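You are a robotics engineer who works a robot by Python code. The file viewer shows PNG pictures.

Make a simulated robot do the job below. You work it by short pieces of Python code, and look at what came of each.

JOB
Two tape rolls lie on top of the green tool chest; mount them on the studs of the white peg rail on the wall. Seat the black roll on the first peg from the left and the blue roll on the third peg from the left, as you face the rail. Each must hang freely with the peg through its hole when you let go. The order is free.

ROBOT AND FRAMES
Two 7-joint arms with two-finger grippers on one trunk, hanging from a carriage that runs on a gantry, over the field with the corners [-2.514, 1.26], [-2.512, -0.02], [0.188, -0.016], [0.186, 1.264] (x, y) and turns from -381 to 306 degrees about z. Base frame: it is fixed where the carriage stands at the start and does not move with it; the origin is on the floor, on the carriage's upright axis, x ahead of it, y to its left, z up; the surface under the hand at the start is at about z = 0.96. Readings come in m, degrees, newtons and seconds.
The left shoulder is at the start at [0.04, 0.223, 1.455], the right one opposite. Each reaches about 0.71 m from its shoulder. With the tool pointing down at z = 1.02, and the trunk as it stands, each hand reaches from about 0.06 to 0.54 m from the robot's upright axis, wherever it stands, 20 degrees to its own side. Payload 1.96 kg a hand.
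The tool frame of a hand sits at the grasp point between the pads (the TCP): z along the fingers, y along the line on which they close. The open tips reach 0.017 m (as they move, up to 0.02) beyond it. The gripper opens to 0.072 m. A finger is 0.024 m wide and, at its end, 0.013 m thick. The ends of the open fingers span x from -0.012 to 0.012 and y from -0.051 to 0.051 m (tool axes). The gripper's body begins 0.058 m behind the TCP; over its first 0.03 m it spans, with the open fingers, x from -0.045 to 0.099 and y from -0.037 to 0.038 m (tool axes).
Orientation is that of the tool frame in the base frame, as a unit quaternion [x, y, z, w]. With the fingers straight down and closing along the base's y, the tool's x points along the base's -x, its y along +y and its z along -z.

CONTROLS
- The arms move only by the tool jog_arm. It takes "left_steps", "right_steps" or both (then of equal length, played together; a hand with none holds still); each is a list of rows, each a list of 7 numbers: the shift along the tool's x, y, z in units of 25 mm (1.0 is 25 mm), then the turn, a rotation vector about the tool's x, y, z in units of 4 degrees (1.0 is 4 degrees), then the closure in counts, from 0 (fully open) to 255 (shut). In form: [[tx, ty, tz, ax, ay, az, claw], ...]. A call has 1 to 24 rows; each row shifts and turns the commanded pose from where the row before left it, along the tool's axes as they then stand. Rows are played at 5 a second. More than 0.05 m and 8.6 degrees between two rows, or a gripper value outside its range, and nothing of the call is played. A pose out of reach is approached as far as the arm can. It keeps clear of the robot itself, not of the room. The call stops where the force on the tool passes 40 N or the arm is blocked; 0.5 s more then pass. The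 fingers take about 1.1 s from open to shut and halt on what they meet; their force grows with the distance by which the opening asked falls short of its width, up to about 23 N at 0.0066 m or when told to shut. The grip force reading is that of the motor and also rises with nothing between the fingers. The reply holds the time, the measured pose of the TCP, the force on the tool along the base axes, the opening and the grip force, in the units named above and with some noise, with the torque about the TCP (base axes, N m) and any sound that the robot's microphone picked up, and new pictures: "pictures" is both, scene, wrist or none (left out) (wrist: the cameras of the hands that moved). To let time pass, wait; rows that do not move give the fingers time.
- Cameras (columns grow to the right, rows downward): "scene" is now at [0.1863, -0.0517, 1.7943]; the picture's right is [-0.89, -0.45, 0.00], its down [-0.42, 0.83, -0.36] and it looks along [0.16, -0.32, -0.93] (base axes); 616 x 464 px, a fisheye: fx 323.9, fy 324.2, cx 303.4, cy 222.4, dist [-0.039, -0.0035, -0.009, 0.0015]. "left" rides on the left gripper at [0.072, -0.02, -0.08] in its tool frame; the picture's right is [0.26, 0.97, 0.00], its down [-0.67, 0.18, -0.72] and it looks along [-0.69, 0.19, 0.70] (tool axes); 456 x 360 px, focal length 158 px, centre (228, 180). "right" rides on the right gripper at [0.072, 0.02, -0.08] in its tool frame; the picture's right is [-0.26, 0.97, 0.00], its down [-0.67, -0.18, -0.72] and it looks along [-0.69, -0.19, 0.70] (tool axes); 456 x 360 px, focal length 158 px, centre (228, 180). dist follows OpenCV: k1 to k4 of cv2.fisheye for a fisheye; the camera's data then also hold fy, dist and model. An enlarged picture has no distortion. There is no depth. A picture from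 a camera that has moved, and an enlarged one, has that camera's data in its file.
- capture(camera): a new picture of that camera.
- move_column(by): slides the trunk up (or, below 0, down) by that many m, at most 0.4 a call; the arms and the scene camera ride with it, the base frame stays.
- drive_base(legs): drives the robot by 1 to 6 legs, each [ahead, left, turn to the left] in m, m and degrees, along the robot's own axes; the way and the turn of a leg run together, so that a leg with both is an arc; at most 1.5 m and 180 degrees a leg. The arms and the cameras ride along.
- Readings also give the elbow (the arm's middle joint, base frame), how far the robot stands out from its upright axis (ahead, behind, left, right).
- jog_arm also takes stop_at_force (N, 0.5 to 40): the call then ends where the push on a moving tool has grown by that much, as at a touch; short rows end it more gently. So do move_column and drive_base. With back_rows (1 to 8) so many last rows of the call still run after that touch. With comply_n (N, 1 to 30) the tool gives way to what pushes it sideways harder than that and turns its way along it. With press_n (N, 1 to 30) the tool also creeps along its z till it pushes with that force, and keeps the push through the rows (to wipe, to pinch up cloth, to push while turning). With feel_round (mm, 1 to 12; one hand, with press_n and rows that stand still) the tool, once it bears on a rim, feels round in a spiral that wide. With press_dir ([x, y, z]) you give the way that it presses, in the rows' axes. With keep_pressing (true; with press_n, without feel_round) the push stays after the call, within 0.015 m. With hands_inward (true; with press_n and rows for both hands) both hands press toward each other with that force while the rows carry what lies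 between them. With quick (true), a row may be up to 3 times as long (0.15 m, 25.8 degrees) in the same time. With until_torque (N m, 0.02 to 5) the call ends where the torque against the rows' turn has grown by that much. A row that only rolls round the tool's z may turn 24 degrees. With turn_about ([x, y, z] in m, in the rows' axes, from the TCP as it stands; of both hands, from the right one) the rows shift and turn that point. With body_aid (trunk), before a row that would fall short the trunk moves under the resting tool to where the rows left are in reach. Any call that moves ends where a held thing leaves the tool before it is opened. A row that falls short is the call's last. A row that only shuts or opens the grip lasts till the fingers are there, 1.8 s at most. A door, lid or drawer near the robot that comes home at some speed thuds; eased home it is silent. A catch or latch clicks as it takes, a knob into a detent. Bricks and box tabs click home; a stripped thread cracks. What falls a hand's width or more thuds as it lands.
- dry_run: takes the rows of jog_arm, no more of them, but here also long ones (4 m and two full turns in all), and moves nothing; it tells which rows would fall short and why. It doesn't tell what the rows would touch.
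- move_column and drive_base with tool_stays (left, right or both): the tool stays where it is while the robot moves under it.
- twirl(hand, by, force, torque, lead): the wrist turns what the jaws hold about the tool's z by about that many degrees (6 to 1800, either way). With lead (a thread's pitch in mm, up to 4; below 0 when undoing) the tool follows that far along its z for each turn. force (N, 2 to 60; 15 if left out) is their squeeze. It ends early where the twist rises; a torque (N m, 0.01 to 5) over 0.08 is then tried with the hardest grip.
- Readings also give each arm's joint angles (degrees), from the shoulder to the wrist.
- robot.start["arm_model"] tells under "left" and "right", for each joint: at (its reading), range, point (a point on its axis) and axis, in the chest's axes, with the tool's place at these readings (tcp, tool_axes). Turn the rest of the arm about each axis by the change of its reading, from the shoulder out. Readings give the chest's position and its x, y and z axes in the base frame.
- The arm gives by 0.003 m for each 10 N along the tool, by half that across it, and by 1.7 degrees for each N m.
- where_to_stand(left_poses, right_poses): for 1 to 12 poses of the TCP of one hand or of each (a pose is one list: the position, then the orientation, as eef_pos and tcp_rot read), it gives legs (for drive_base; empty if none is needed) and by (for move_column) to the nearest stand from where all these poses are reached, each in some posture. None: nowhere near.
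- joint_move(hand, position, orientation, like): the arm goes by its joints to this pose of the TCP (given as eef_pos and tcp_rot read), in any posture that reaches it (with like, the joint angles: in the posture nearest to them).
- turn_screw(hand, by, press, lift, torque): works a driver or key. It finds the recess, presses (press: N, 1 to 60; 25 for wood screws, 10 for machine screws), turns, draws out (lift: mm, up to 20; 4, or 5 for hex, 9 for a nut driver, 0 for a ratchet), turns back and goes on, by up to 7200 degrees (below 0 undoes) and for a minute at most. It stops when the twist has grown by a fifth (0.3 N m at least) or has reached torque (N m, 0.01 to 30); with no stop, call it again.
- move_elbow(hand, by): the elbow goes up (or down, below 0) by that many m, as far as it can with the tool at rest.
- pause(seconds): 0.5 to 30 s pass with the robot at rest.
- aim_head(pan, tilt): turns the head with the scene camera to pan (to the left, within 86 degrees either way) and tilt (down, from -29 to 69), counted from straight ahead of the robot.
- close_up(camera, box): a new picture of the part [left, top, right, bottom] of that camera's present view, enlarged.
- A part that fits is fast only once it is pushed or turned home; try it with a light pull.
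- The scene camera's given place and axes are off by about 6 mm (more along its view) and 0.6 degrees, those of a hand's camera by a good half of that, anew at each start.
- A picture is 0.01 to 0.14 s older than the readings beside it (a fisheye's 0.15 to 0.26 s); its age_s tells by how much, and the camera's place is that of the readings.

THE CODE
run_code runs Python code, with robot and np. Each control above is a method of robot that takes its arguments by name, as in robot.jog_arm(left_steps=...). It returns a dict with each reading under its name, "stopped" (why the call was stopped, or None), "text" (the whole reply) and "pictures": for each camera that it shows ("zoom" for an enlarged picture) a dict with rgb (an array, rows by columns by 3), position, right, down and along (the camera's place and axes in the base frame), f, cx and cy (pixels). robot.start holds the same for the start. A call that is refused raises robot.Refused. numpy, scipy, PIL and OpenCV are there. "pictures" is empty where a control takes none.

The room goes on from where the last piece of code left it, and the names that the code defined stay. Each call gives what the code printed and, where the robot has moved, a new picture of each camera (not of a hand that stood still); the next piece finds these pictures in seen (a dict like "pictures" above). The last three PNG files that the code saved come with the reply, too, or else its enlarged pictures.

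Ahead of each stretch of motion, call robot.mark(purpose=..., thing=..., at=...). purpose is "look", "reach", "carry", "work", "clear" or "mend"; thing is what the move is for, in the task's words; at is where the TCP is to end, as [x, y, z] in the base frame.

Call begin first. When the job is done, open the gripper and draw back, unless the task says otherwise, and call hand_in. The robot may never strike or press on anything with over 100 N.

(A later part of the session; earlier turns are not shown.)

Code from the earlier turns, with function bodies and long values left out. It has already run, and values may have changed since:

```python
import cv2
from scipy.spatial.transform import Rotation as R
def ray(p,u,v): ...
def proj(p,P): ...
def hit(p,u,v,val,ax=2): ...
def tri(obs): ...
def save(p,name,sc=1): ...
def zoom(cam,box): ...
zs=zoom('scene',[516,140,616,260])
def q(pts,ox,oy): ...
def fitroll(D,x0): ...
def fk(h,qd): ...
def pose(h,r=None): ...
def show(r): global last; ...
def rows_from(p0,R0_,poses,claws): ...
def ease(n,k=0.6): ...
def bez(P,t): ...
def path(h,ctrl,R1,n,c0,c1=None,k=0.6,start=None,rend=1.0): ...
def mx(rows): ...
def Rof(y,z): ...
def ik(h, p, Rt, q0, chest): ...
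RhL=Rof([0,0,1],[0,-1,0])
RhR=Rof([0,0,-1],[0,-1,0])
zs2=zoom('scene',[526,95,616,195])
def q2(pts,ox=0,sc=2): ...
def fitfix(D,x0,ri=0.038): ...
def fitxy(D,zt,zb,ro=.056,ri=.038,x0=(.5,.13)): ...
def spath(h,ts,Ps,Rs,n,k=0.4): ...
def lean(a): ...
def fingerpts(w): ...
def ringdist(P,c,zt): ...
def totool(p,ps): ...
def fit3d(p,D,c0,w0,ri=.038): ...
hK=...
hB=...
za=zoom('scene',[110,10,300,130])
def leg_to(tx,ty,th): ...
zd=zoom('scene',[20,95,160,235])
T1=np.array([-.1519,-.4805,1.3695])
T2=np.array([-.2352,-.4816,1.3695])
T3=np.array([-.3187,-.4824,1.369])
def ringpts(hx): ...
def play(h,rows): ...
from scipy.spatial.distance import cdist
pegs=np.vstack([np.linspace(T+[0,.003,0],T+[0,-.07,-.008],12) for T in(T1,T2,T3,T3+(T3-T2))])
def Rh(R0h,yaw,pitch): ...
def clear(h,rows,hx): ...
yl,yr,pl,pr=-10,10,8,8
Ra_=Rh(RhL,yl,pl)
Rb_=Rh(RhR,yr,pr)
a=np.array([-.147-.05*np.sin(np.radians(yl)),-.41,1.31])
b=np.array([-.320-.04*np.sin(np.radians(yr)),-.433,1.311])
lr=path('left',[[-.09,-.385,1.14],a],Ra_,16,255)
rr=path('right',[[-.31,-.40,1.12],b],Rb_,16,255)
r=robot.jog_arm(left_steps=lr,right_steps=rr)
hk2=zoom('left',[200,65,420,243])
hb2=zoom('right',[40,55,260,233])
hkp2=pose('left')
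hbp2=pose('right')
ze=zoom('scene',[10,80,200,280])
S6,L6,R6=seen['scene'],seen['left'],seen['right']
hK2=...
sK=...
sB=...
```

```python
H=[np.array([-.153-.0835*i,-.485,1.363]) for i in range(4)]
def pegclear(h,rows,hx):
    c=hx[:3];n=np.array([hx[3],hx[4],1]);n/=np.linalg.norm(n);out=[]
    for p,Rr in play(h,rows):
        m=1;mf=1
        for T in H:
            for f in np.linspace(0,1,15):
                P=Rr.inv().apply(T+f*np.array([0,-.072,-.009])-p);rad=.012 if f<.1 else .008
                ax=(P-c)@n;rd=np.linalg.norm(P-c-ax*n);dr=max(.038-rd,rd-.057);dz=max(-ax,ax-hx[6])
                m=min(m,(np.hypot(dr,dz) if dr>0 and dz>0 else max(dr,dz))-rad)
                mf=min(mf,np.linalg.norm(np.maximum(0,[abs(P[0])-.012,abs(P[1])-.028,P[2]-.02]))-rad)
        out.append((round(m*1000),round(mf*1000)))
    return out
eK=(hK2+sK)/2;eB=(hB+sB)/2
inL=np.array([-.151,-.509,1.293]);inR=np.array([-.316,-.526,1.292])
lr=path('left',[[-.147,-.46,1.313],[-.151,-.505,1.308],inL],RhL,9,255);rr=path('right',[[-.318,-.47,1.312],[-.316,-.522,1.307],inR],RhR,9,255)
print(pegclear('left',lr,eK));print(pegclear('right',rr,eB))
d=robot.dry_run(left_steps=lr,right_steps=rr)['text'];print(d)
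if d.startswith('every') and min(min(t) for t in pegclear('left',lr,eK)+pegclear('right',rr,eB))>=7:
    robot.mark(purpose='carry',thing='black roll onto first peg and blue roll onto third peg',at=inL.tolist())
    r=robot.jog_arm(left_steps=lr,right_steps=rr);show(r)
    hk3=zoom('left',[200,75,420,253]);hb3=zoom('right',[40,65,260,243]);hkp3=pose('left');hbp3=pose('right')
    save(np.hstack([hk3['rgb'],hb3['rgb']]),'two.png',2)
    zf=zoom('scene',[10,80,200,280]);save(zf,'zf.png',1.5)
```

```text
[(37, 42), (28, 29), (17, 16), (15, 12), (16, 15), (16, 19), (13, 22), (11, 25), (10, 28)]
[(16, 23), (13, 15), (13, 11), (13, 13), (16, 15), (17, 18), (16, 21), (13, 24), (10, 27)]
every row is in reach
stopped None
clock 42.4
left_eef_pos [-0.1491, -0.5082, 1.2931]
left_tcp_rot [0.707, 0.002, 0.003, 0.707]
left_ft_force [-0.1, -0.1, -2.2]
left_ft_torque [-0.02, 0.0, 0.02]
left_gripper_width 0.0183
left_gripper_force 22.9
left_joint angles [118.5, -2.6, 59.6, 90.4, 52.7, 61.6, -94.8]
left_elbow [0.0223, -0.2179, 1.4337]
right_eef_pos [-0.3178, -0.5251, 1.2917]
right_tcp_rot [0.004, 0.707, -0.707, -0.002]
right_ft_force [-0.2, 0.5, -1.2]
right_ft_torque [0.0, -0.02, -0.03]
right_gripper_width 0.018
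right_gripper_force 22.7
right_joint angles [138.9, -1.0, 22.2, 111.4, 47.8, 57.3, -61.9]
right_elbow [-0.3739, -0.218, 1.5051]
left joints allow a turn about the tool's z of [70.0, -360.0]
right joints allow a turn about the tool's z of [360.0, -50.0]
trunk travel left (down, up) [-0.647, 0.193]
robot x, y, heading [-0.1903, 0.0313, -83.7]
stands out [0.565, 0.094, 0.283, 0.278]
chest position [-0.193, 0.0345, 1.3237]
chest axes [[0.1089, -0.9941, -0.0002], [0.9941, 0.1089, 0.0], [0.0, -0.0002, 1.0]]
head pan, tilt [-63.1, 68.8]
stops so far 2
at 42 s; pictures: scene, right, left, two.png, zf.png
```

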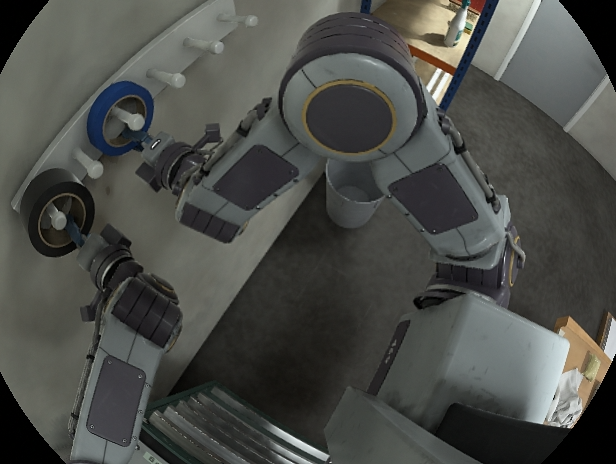

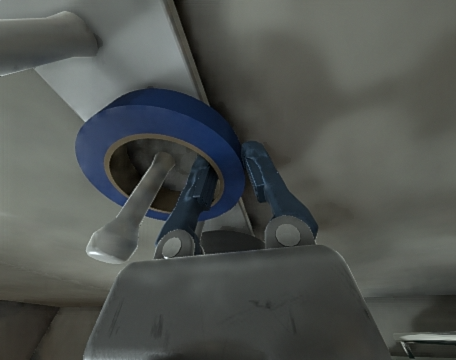

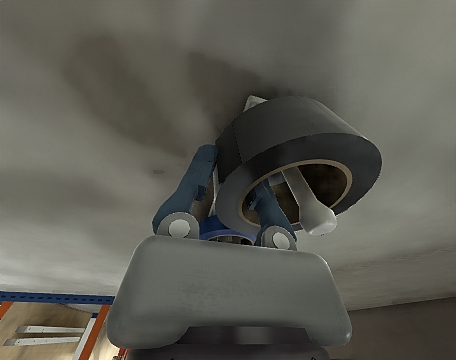

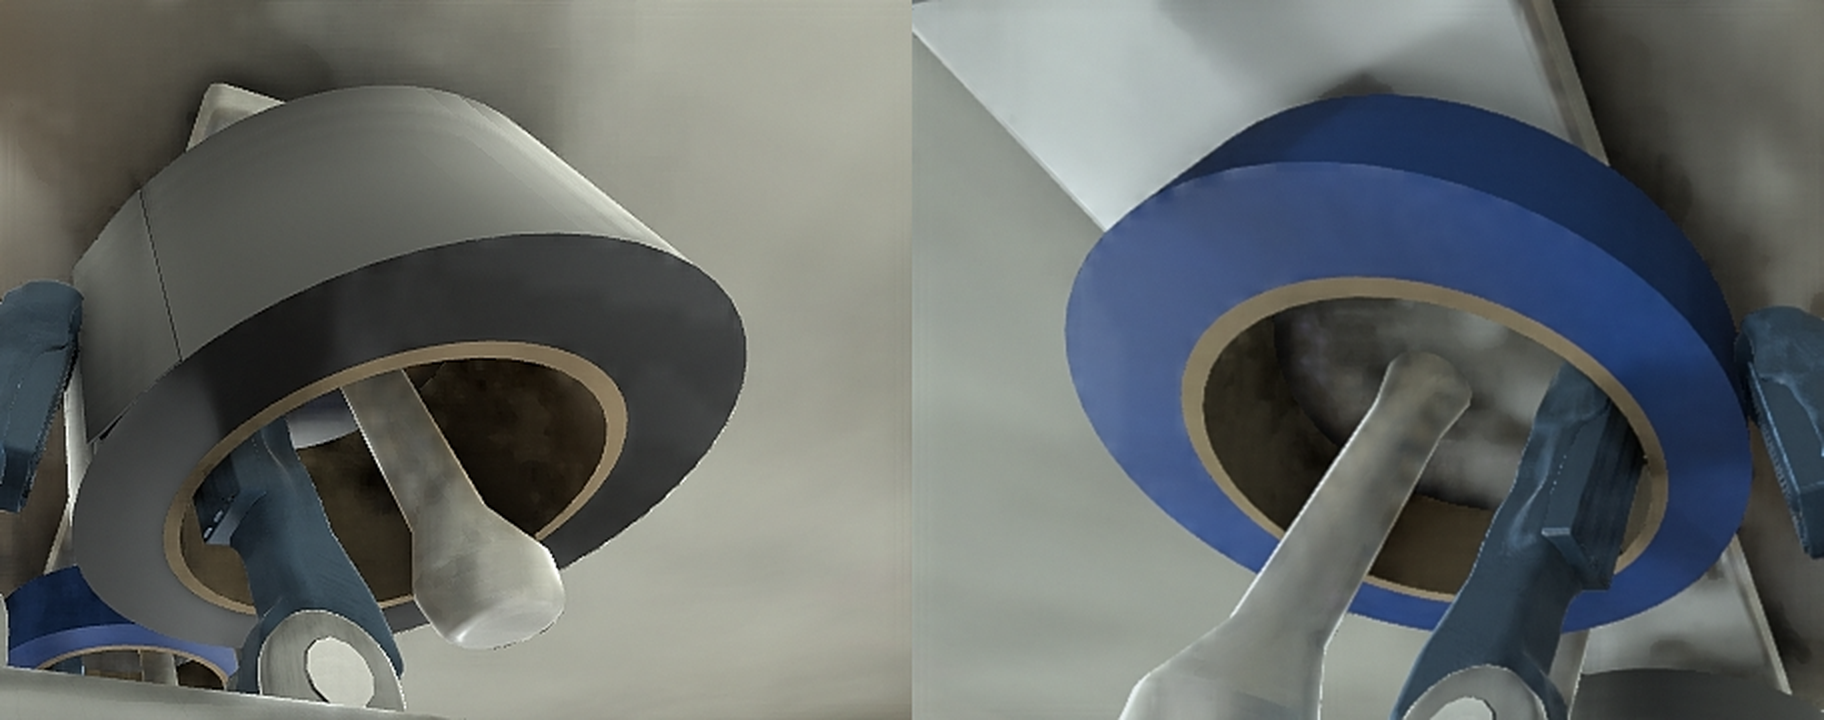

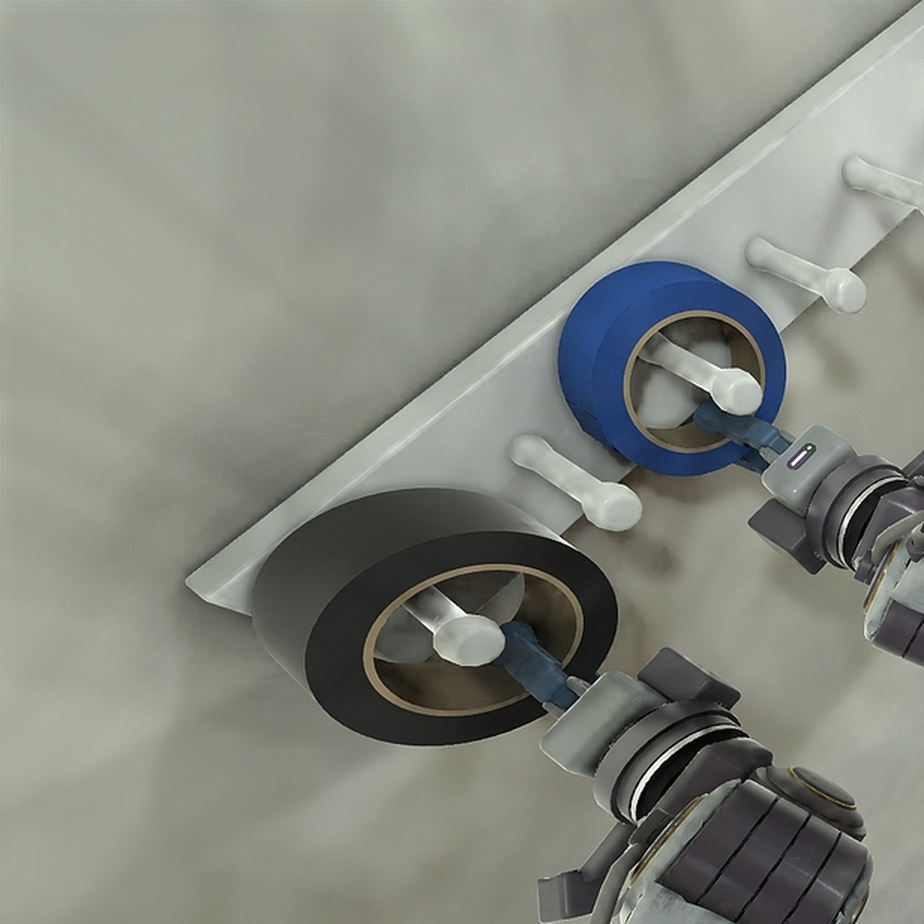

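```python
L7,R7=seen['left'],seen['right']
print('head1',tri([(hk3,490/2,588/2),(zf,469/1.5,641/1.5)]))
print('head3',tri([(R7,111,244),(zf,737/1.5,392/1.5)]))
print('base3',tri([(hb3,(1430-912)/2,385/2),(hb2,(1608-912)/2,162/2)]),tri([(hb3,(1430-912)/2,385/2),(ze,653/1.5,347/1.5)]))
print('rail low corner',tri([(hk3,212/2,85/2),(L6,215.5,41.5)]))
for nm,hx,ps in(('K',hK2,hkp3),('B',hB,hbp3)):
    n=np.array([hx[3],hx[4],1]);n/=np.linalg.norm(n);c=ps[1].apply(hx[:3])+ps[0];nw=ps[1].apply(n);u=np.array([0,0,1.])-nw*nw[2];u/=np.linalg.norm(u)
    print(nm,'centre',c,'hole top front',c+u*.038,'back',c+u*.038+nw*hx[6],'outer top back',c+u*.057+nw*hx[6])
for X in(-.153,-.158): print('peg1 top',[hit(hk3,u/2,v/2,X,0) for u,v in[(402,372),(445,440),(487,507)]])
for X in(-.317,-.321): print('peg3 top',[hit(hb3,(u-912)/2,v/2,X,0) for u,v in[(1390,363),(1370,410),(1300,512),(1230,617)]])
```

```text
head1 (array([-0.1526, -0.485 ,  1.3608]), [0.003601675766249626, 0.0036016757662495585])
head3 (array([-0.3183, -0.4856,  1.3634]), [0.0010330194092038325, 0.0010330194092040364])
base3 (array([-0.3221, -0.5545,  1.3469]), [0.0009465660337943576, 0.0009465660337944487]) (array([-0.3184, -0.5611,  1.3519]), [0.0014562546392112821, 0.00145625463921131])
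rail low corner (array([-0.1196, -0.5832,  1.3046]), [0.000531174869413057, 0.0005311748694130725])
K centre [-0.1562 -0.4982  1.3436] hole top front [-0.1562 -0.5026  1.3813] back [-0.1562 -0.5498  1.3758] outer top back [-0.1562 -0.5521  1.3947]
B centre [-0.3209 -0.5221  1.3368] hole top front [-0.3209 -0.522   1.3748] back [-0.3213 -0.5474  1.3749] outer top back [-0.3213 -0.5474  1.3939]
peg1 top [array([-0.153 , -0.5383,  1.3591]), array([-0.153 , -0.5175,  1.362 ]), array([-0.153 , -0.5006,  1.3643])]
peg1 top [array([-0.158 , -0.5457,  1.3648]), array([-0.158 , -0.5235,  1.3679]), array([-0.158 , -0.5055,  1.3703])]
peg3 top [array([-0.317 , -0.5749,  1.3667]), array([-0.317 , -0.5566,  1.3651]), array([-0.317 , -0.5274,  1.369 ]), array([-0.317 , -0.5047,  1.3716])]
peg3 top [array([-0.321 , -0.5677,  1.3614]), array([-0.321 , -0.5504,  1.3599]), array([-0.321 , -0.5229,  1.3635]), array([-0.321 , -0.5014,  1.366 ])]
at 42 s; pictures: none, as the robot has not moved
```

```python
def wrows(h,steps,claw=255):
    Rr=pose(h)[1];return [[*map(float,Rr.inv().apply(d)/.025),0,0,0,claw] for d in steps]
robot.mark(purpose='carry',thing='black roll onto first peg and blue roll onto third peg',at=[-.150,-.512,1.280])
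lr=wrows('left',[[0,-.0007,-.0018]]*5+[[0,0,-.0007]]*14);rr=wrows('right',[[0,-.001,-.0016]]*5+[[0,0,-.0007]]*14)
r=robot.jog_arm(left_steps=lr,right_steps=rr,stop_at_force=2.0);show(r)
r=robot.pause(seconds=.6);last=r;print({k:r[k] for k in r if 'mean' in k})
```

```text
stopped stopped in row 18 (left hand): the force on the tool changed by as much as was asked; the commanded pose now lies on the row's line, as far along as the tool got
clock 46.5
left_eef_pos [-0.1504, -0.5127, 1.2759]
left_tcp_rot [0.706, 0.002, 0.003, 0.708]
left_ft_force [0.1, 0.9, -2.3]
left_ft_torque [0.04, 0.01, 0.01]
left_gripper_width 0.0183
left_gripper_force 23.1
left_joint angles [116.9, -4.0, 57.1, 88.9, 50.4, 62.5, -94.6]
left_elbow [0.0192, -0.2206, 1.4264]
right_eef_pos [-0.3165, -0.5295, 1.2772]
right_tcp_rot [0.004, 0.707, -0.707, -0.001]
right_ft_force [-0.4, -0.2, -2.0]
right_ft_torque [0.0, -0.01, -0.02]
right_gripper_width 0.018
right_gripper_force 23.1
right_joint angles [135.5, -1.5, 21.7, 109.4, 48.3, 58.8, -61.1]
right_elbow [-0.3722, -0.2279, 1.4912]
left joints allow a turn about the tool's z of [70.0, -360.0]
right joints allow a turn about the tool's z of [360.0, -50.0]
trunk travel left (down, up) [-0.646, 0.194]
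robot x, y, heading [-0.1903, 0.0314, -83.7]
stands out [0.569, 0.094, 0.282, 0.278]
chest position [-0.193, 0.0345, 1.3237]
chest axes [[0.1089, -0.9941, -0.0002], [0.9941, 0.1089, 0.0], [0.0, -0.0002, 1.0]]
head pan, tilt [-63.1, 68.8]
stops so far 2
stopped in row 18 (left hand) the force on the tool changed by as much as was asked; the commanded pose now lies on the row's line, as far along as the tool got
{'left_mean force': [-0.1, 0.28, -1.87], 'right_mean force': [0.11, 0.18, -0.89]}
at 47 s; pictures: scene, right, left
```

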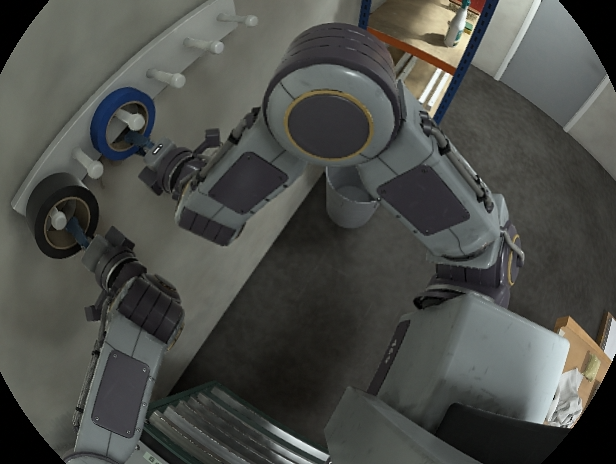

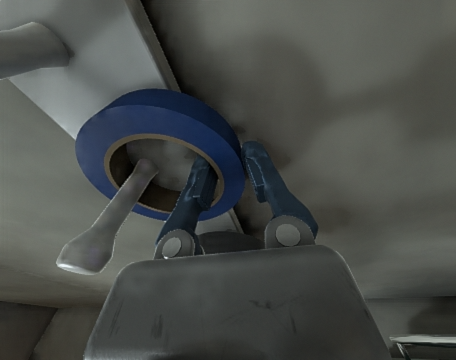

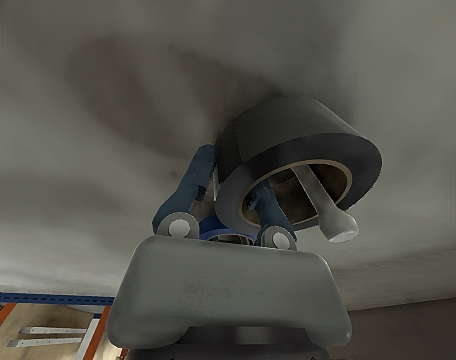

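```python
robot.mark(purpose='carry',thing='blue roll onto third peg',at=[-.3165,-.530,1.274])
r=robot.jog_arm(right_steps=wrows('right',[[0,0,-.0007]]*10),stop_at_force=2.0);last=r
print({k:r[k] for k in r if k.startswith('right_') or k=='stopped'})
r=robot.pause(seconds=.5);last=r;print({k:r[k] for k in r if 'mean' in k})
hk4=zoom('left',[200,75,420,253]);hb4=zoom('right',[40,75,260,253])
save(np.hstack([hk4['rgb'],hb4['rgb']]),'two.png',2)
zg=zoom('scene',[10,80,200,280]);save(zg,'zg.png',1.5)
```

```text
{'stopped': "stopped in row 6 (right hand): the force on the tool changed by as much as was asked; the commanded pose now lies on the row's line, as far along as the tool got", 'right_eef_pos': [-0.3168, -0.5304, 1.2745], 'right_tcp_rot': [0.003, 0.707, -0.707, -0.003], 'right_ft_force': [1.3, -0.2, 0.6], 'right_ft_torque': [0.02, 0.1, 0.05], 'right_gripper_width': 0.018, 'right_gripper_force': 23.4, 'right_joint angles': [135.1, -1.6, 21.6, 109.3, 48.4, 59.2, -61.0], 'right_elbow': [-0.3687, -0.2268, 1.4909]}
{'left_mean force': [0.21, -0.31, -0.58], 'right_mean force': [0.52, -0.05, 0.33]}
at 49 s; pictures: scene, two.png, zg.png
```

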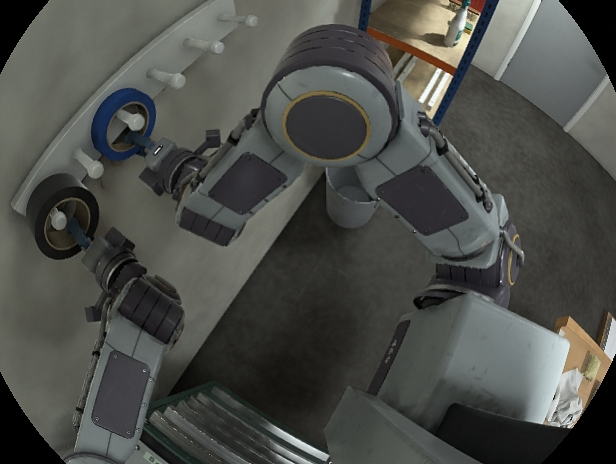

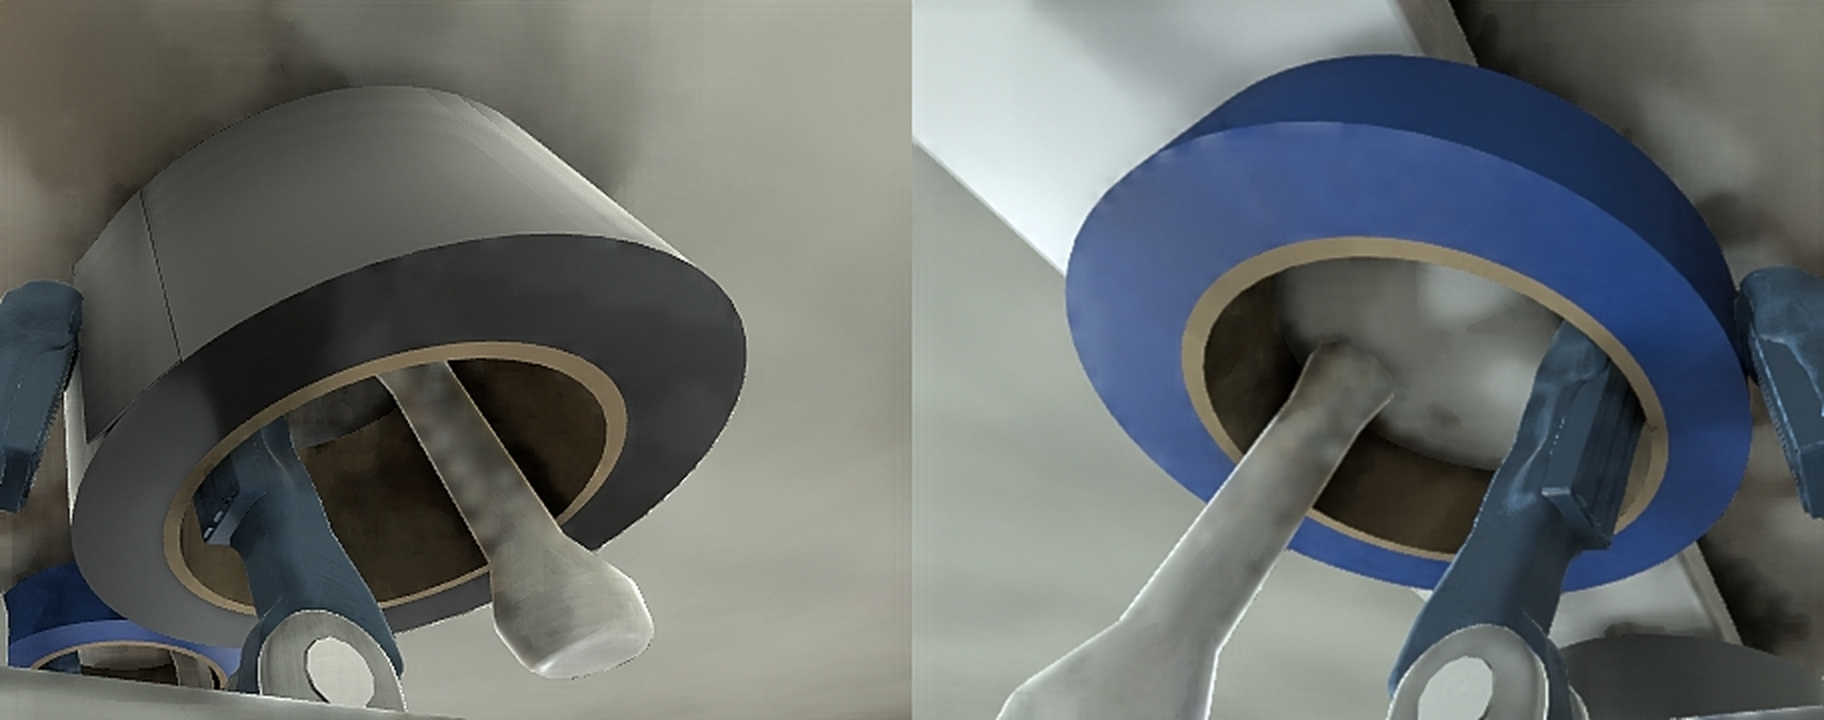

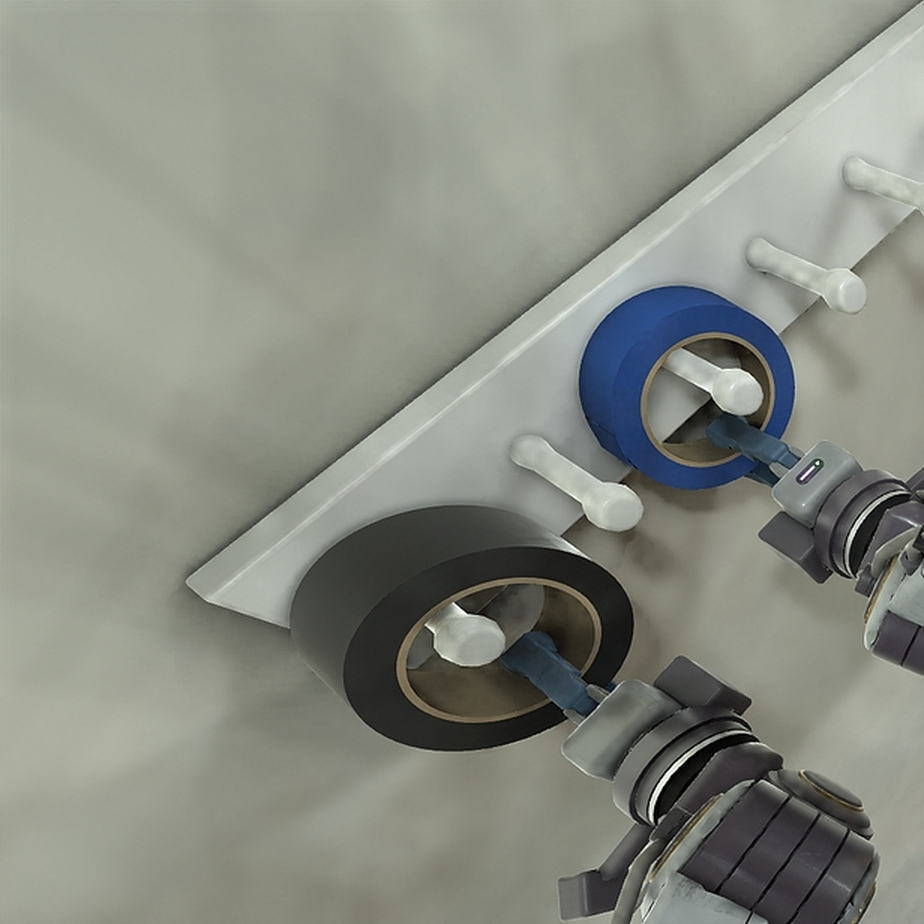

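```python
endL=[-.13,-.405,1.235];endR=[-.325,-.42,1.225]
robot.mark(purpose='clear',thing='black roll and blue roll',at=endL)
def retreat():
    pL,pR=pose('left')[0],pose('right')[0]
    A=spath('left',[.5,1],[pL+[0,.052,0],endL],[RhL,Rh(RhL,-8,-15)],9)
    B=spath('right',[.5,1],[pR+[0,.052,0],endR],[RhR,Rh(RhR,5,-20)],9)
    cl=[100]*5+[70,40,10,0]
    return rows_from(*pose('left'),A,cl),rows_from(*pose('right'),B,cl)
lr,rr=retreat();op=[[0,0,0,0,0,0,100]]*2
d=robot.dry_run(left_steps=op+lr,right_steps=op+rr)['text'];print(d)
if d.startswith('every'):
    r=robot.jog_arm(left_steps=op[:1],right_steps=op[:1]);last=r;print(r['stopped'],r['left_gripper_width'],r['right_gripper_width'])
    if min(r['left_gripper_width'],r['right_gripper_width'])>.04:
        lr,rr=retreat();r=robot.jog_arm(left_steps=lr,right_steps=rr);show(r)
        zh=zoom('scene',[10,80,200,280]);save(zh,'zh.png',1.5)
```

```text
every row is in reach
None 0.0432 0.0437
stopped None
clock 52.5
left_eef_pos [-0.1295, -0.4064, 1.2344]
left_tcp_rot [0.79, -0.054, -0.042, 0.609]
left_ft_force [-0.2, -0.7, 0.7]
left_ft_torque [0.0, 0.03, -0.01]
left_gripper_width 0.0715
left_gripper_force 0.1
left_joint angles [118.8, 7.1, 66.0, 120.7, 72.8, 59.5, -75.8]
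left_elbow [0.0663, -0.2109, 1.4396]
right_eef_pos [-0.3237, -0.4196, 1.2274]
right_tcp_rot [-0.036, 0.817, -0.575, 0.027]
right_ft_force [-0.1, 0.2, 0.1]
right_ft_torque [0.02, 0.01, -0.01]
right_gripper_width 0.0714
right_gripper_force 0.0
right_joint angles [145.5, 7.1, 28.9, 137.7, 49.6, 53.5, -61.0]
right_elbow [-0.4101, -0.1996, 1.5234]
left joints allow a turn about the tool's z of [110.0, -270.0]
right joints allow a turn about the tool's z of [240.0, -110.0]
trunk travel left (down, up) [-0.646, 0.194]
robot x, y, heading [-0.1903, 0.0314, -83.7]
stands out [0.476, 0.094, 0.3, 0.308]
chest position [-0.193, 0.0353, 1.3228]
chest axes [[0.1089, -0.9941, 0.0], [0.9941, 0.1089, 0.0], [0.0, 0.0, 1.0]]
head pan, tilt [-63.1, 68.8]
stops so far 2
at 52 s; pictures: scene, right, left, zh.png
```

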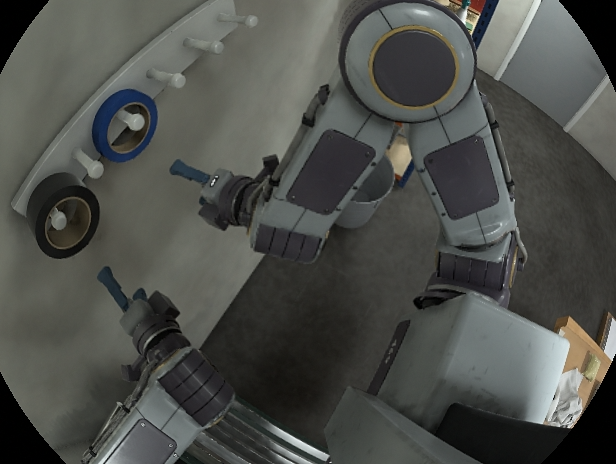

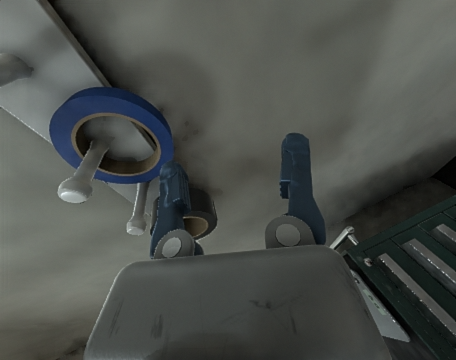

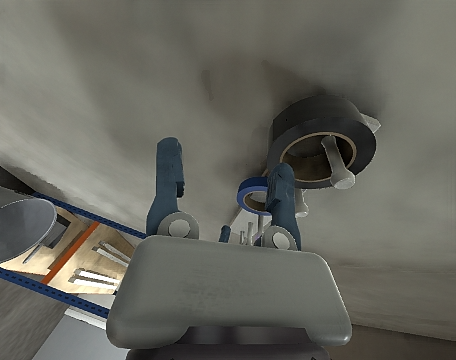

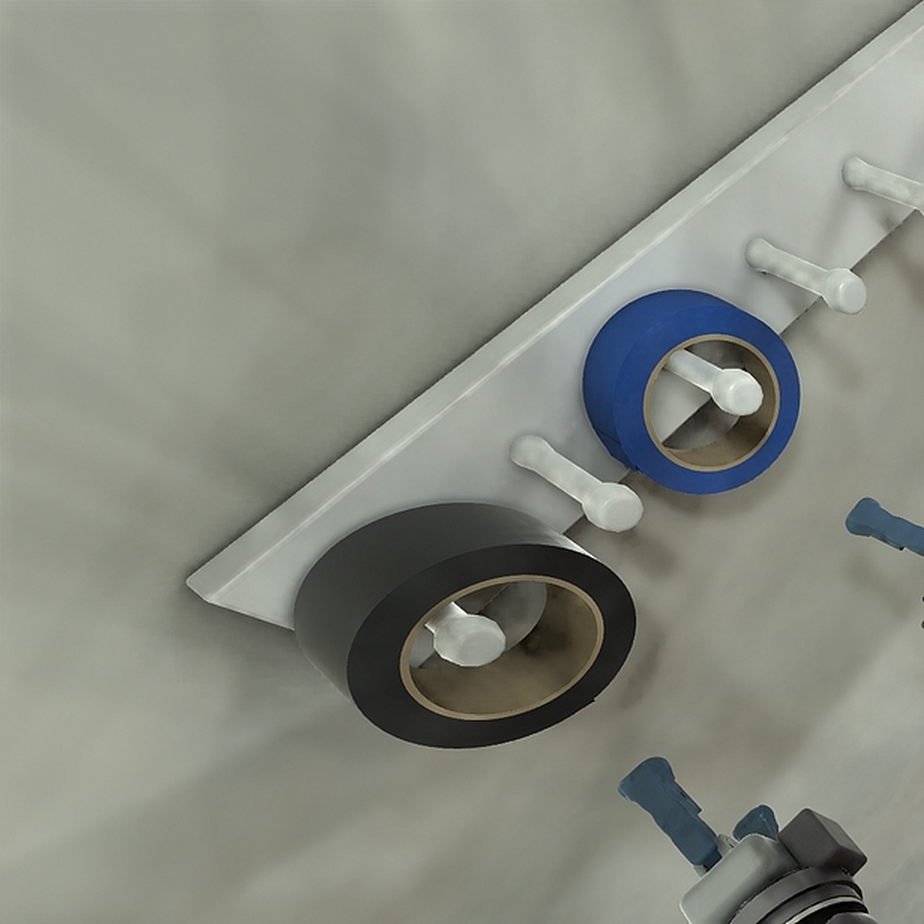

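```python
r=robot.pause(seconds=3);last=r
zi=zoom('scene',[10,80,200,280]);save(zi,'zi.png')
print([k for k in r if 'sound' in k], np.abs(cv2.GaussianBlur(zi['rgb'],(5,5),0).astype(int)-cv2.GaussianBlur(zh['rgb'],(5,5),0)).mean())
```

```text
[] 1.5927432956653735
at 55 s; pictures: scene, zi.png
```

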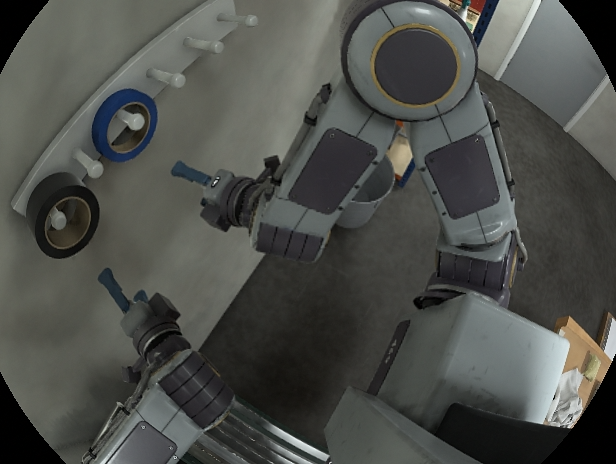

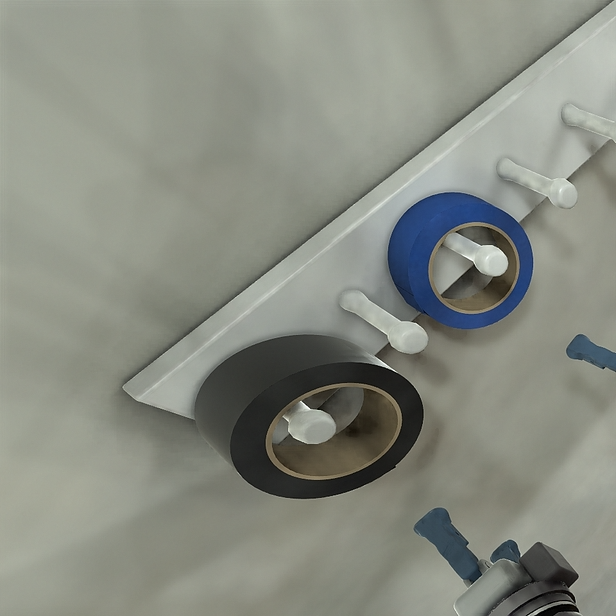

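Request:
hand_in()

```text
Handed in.
```

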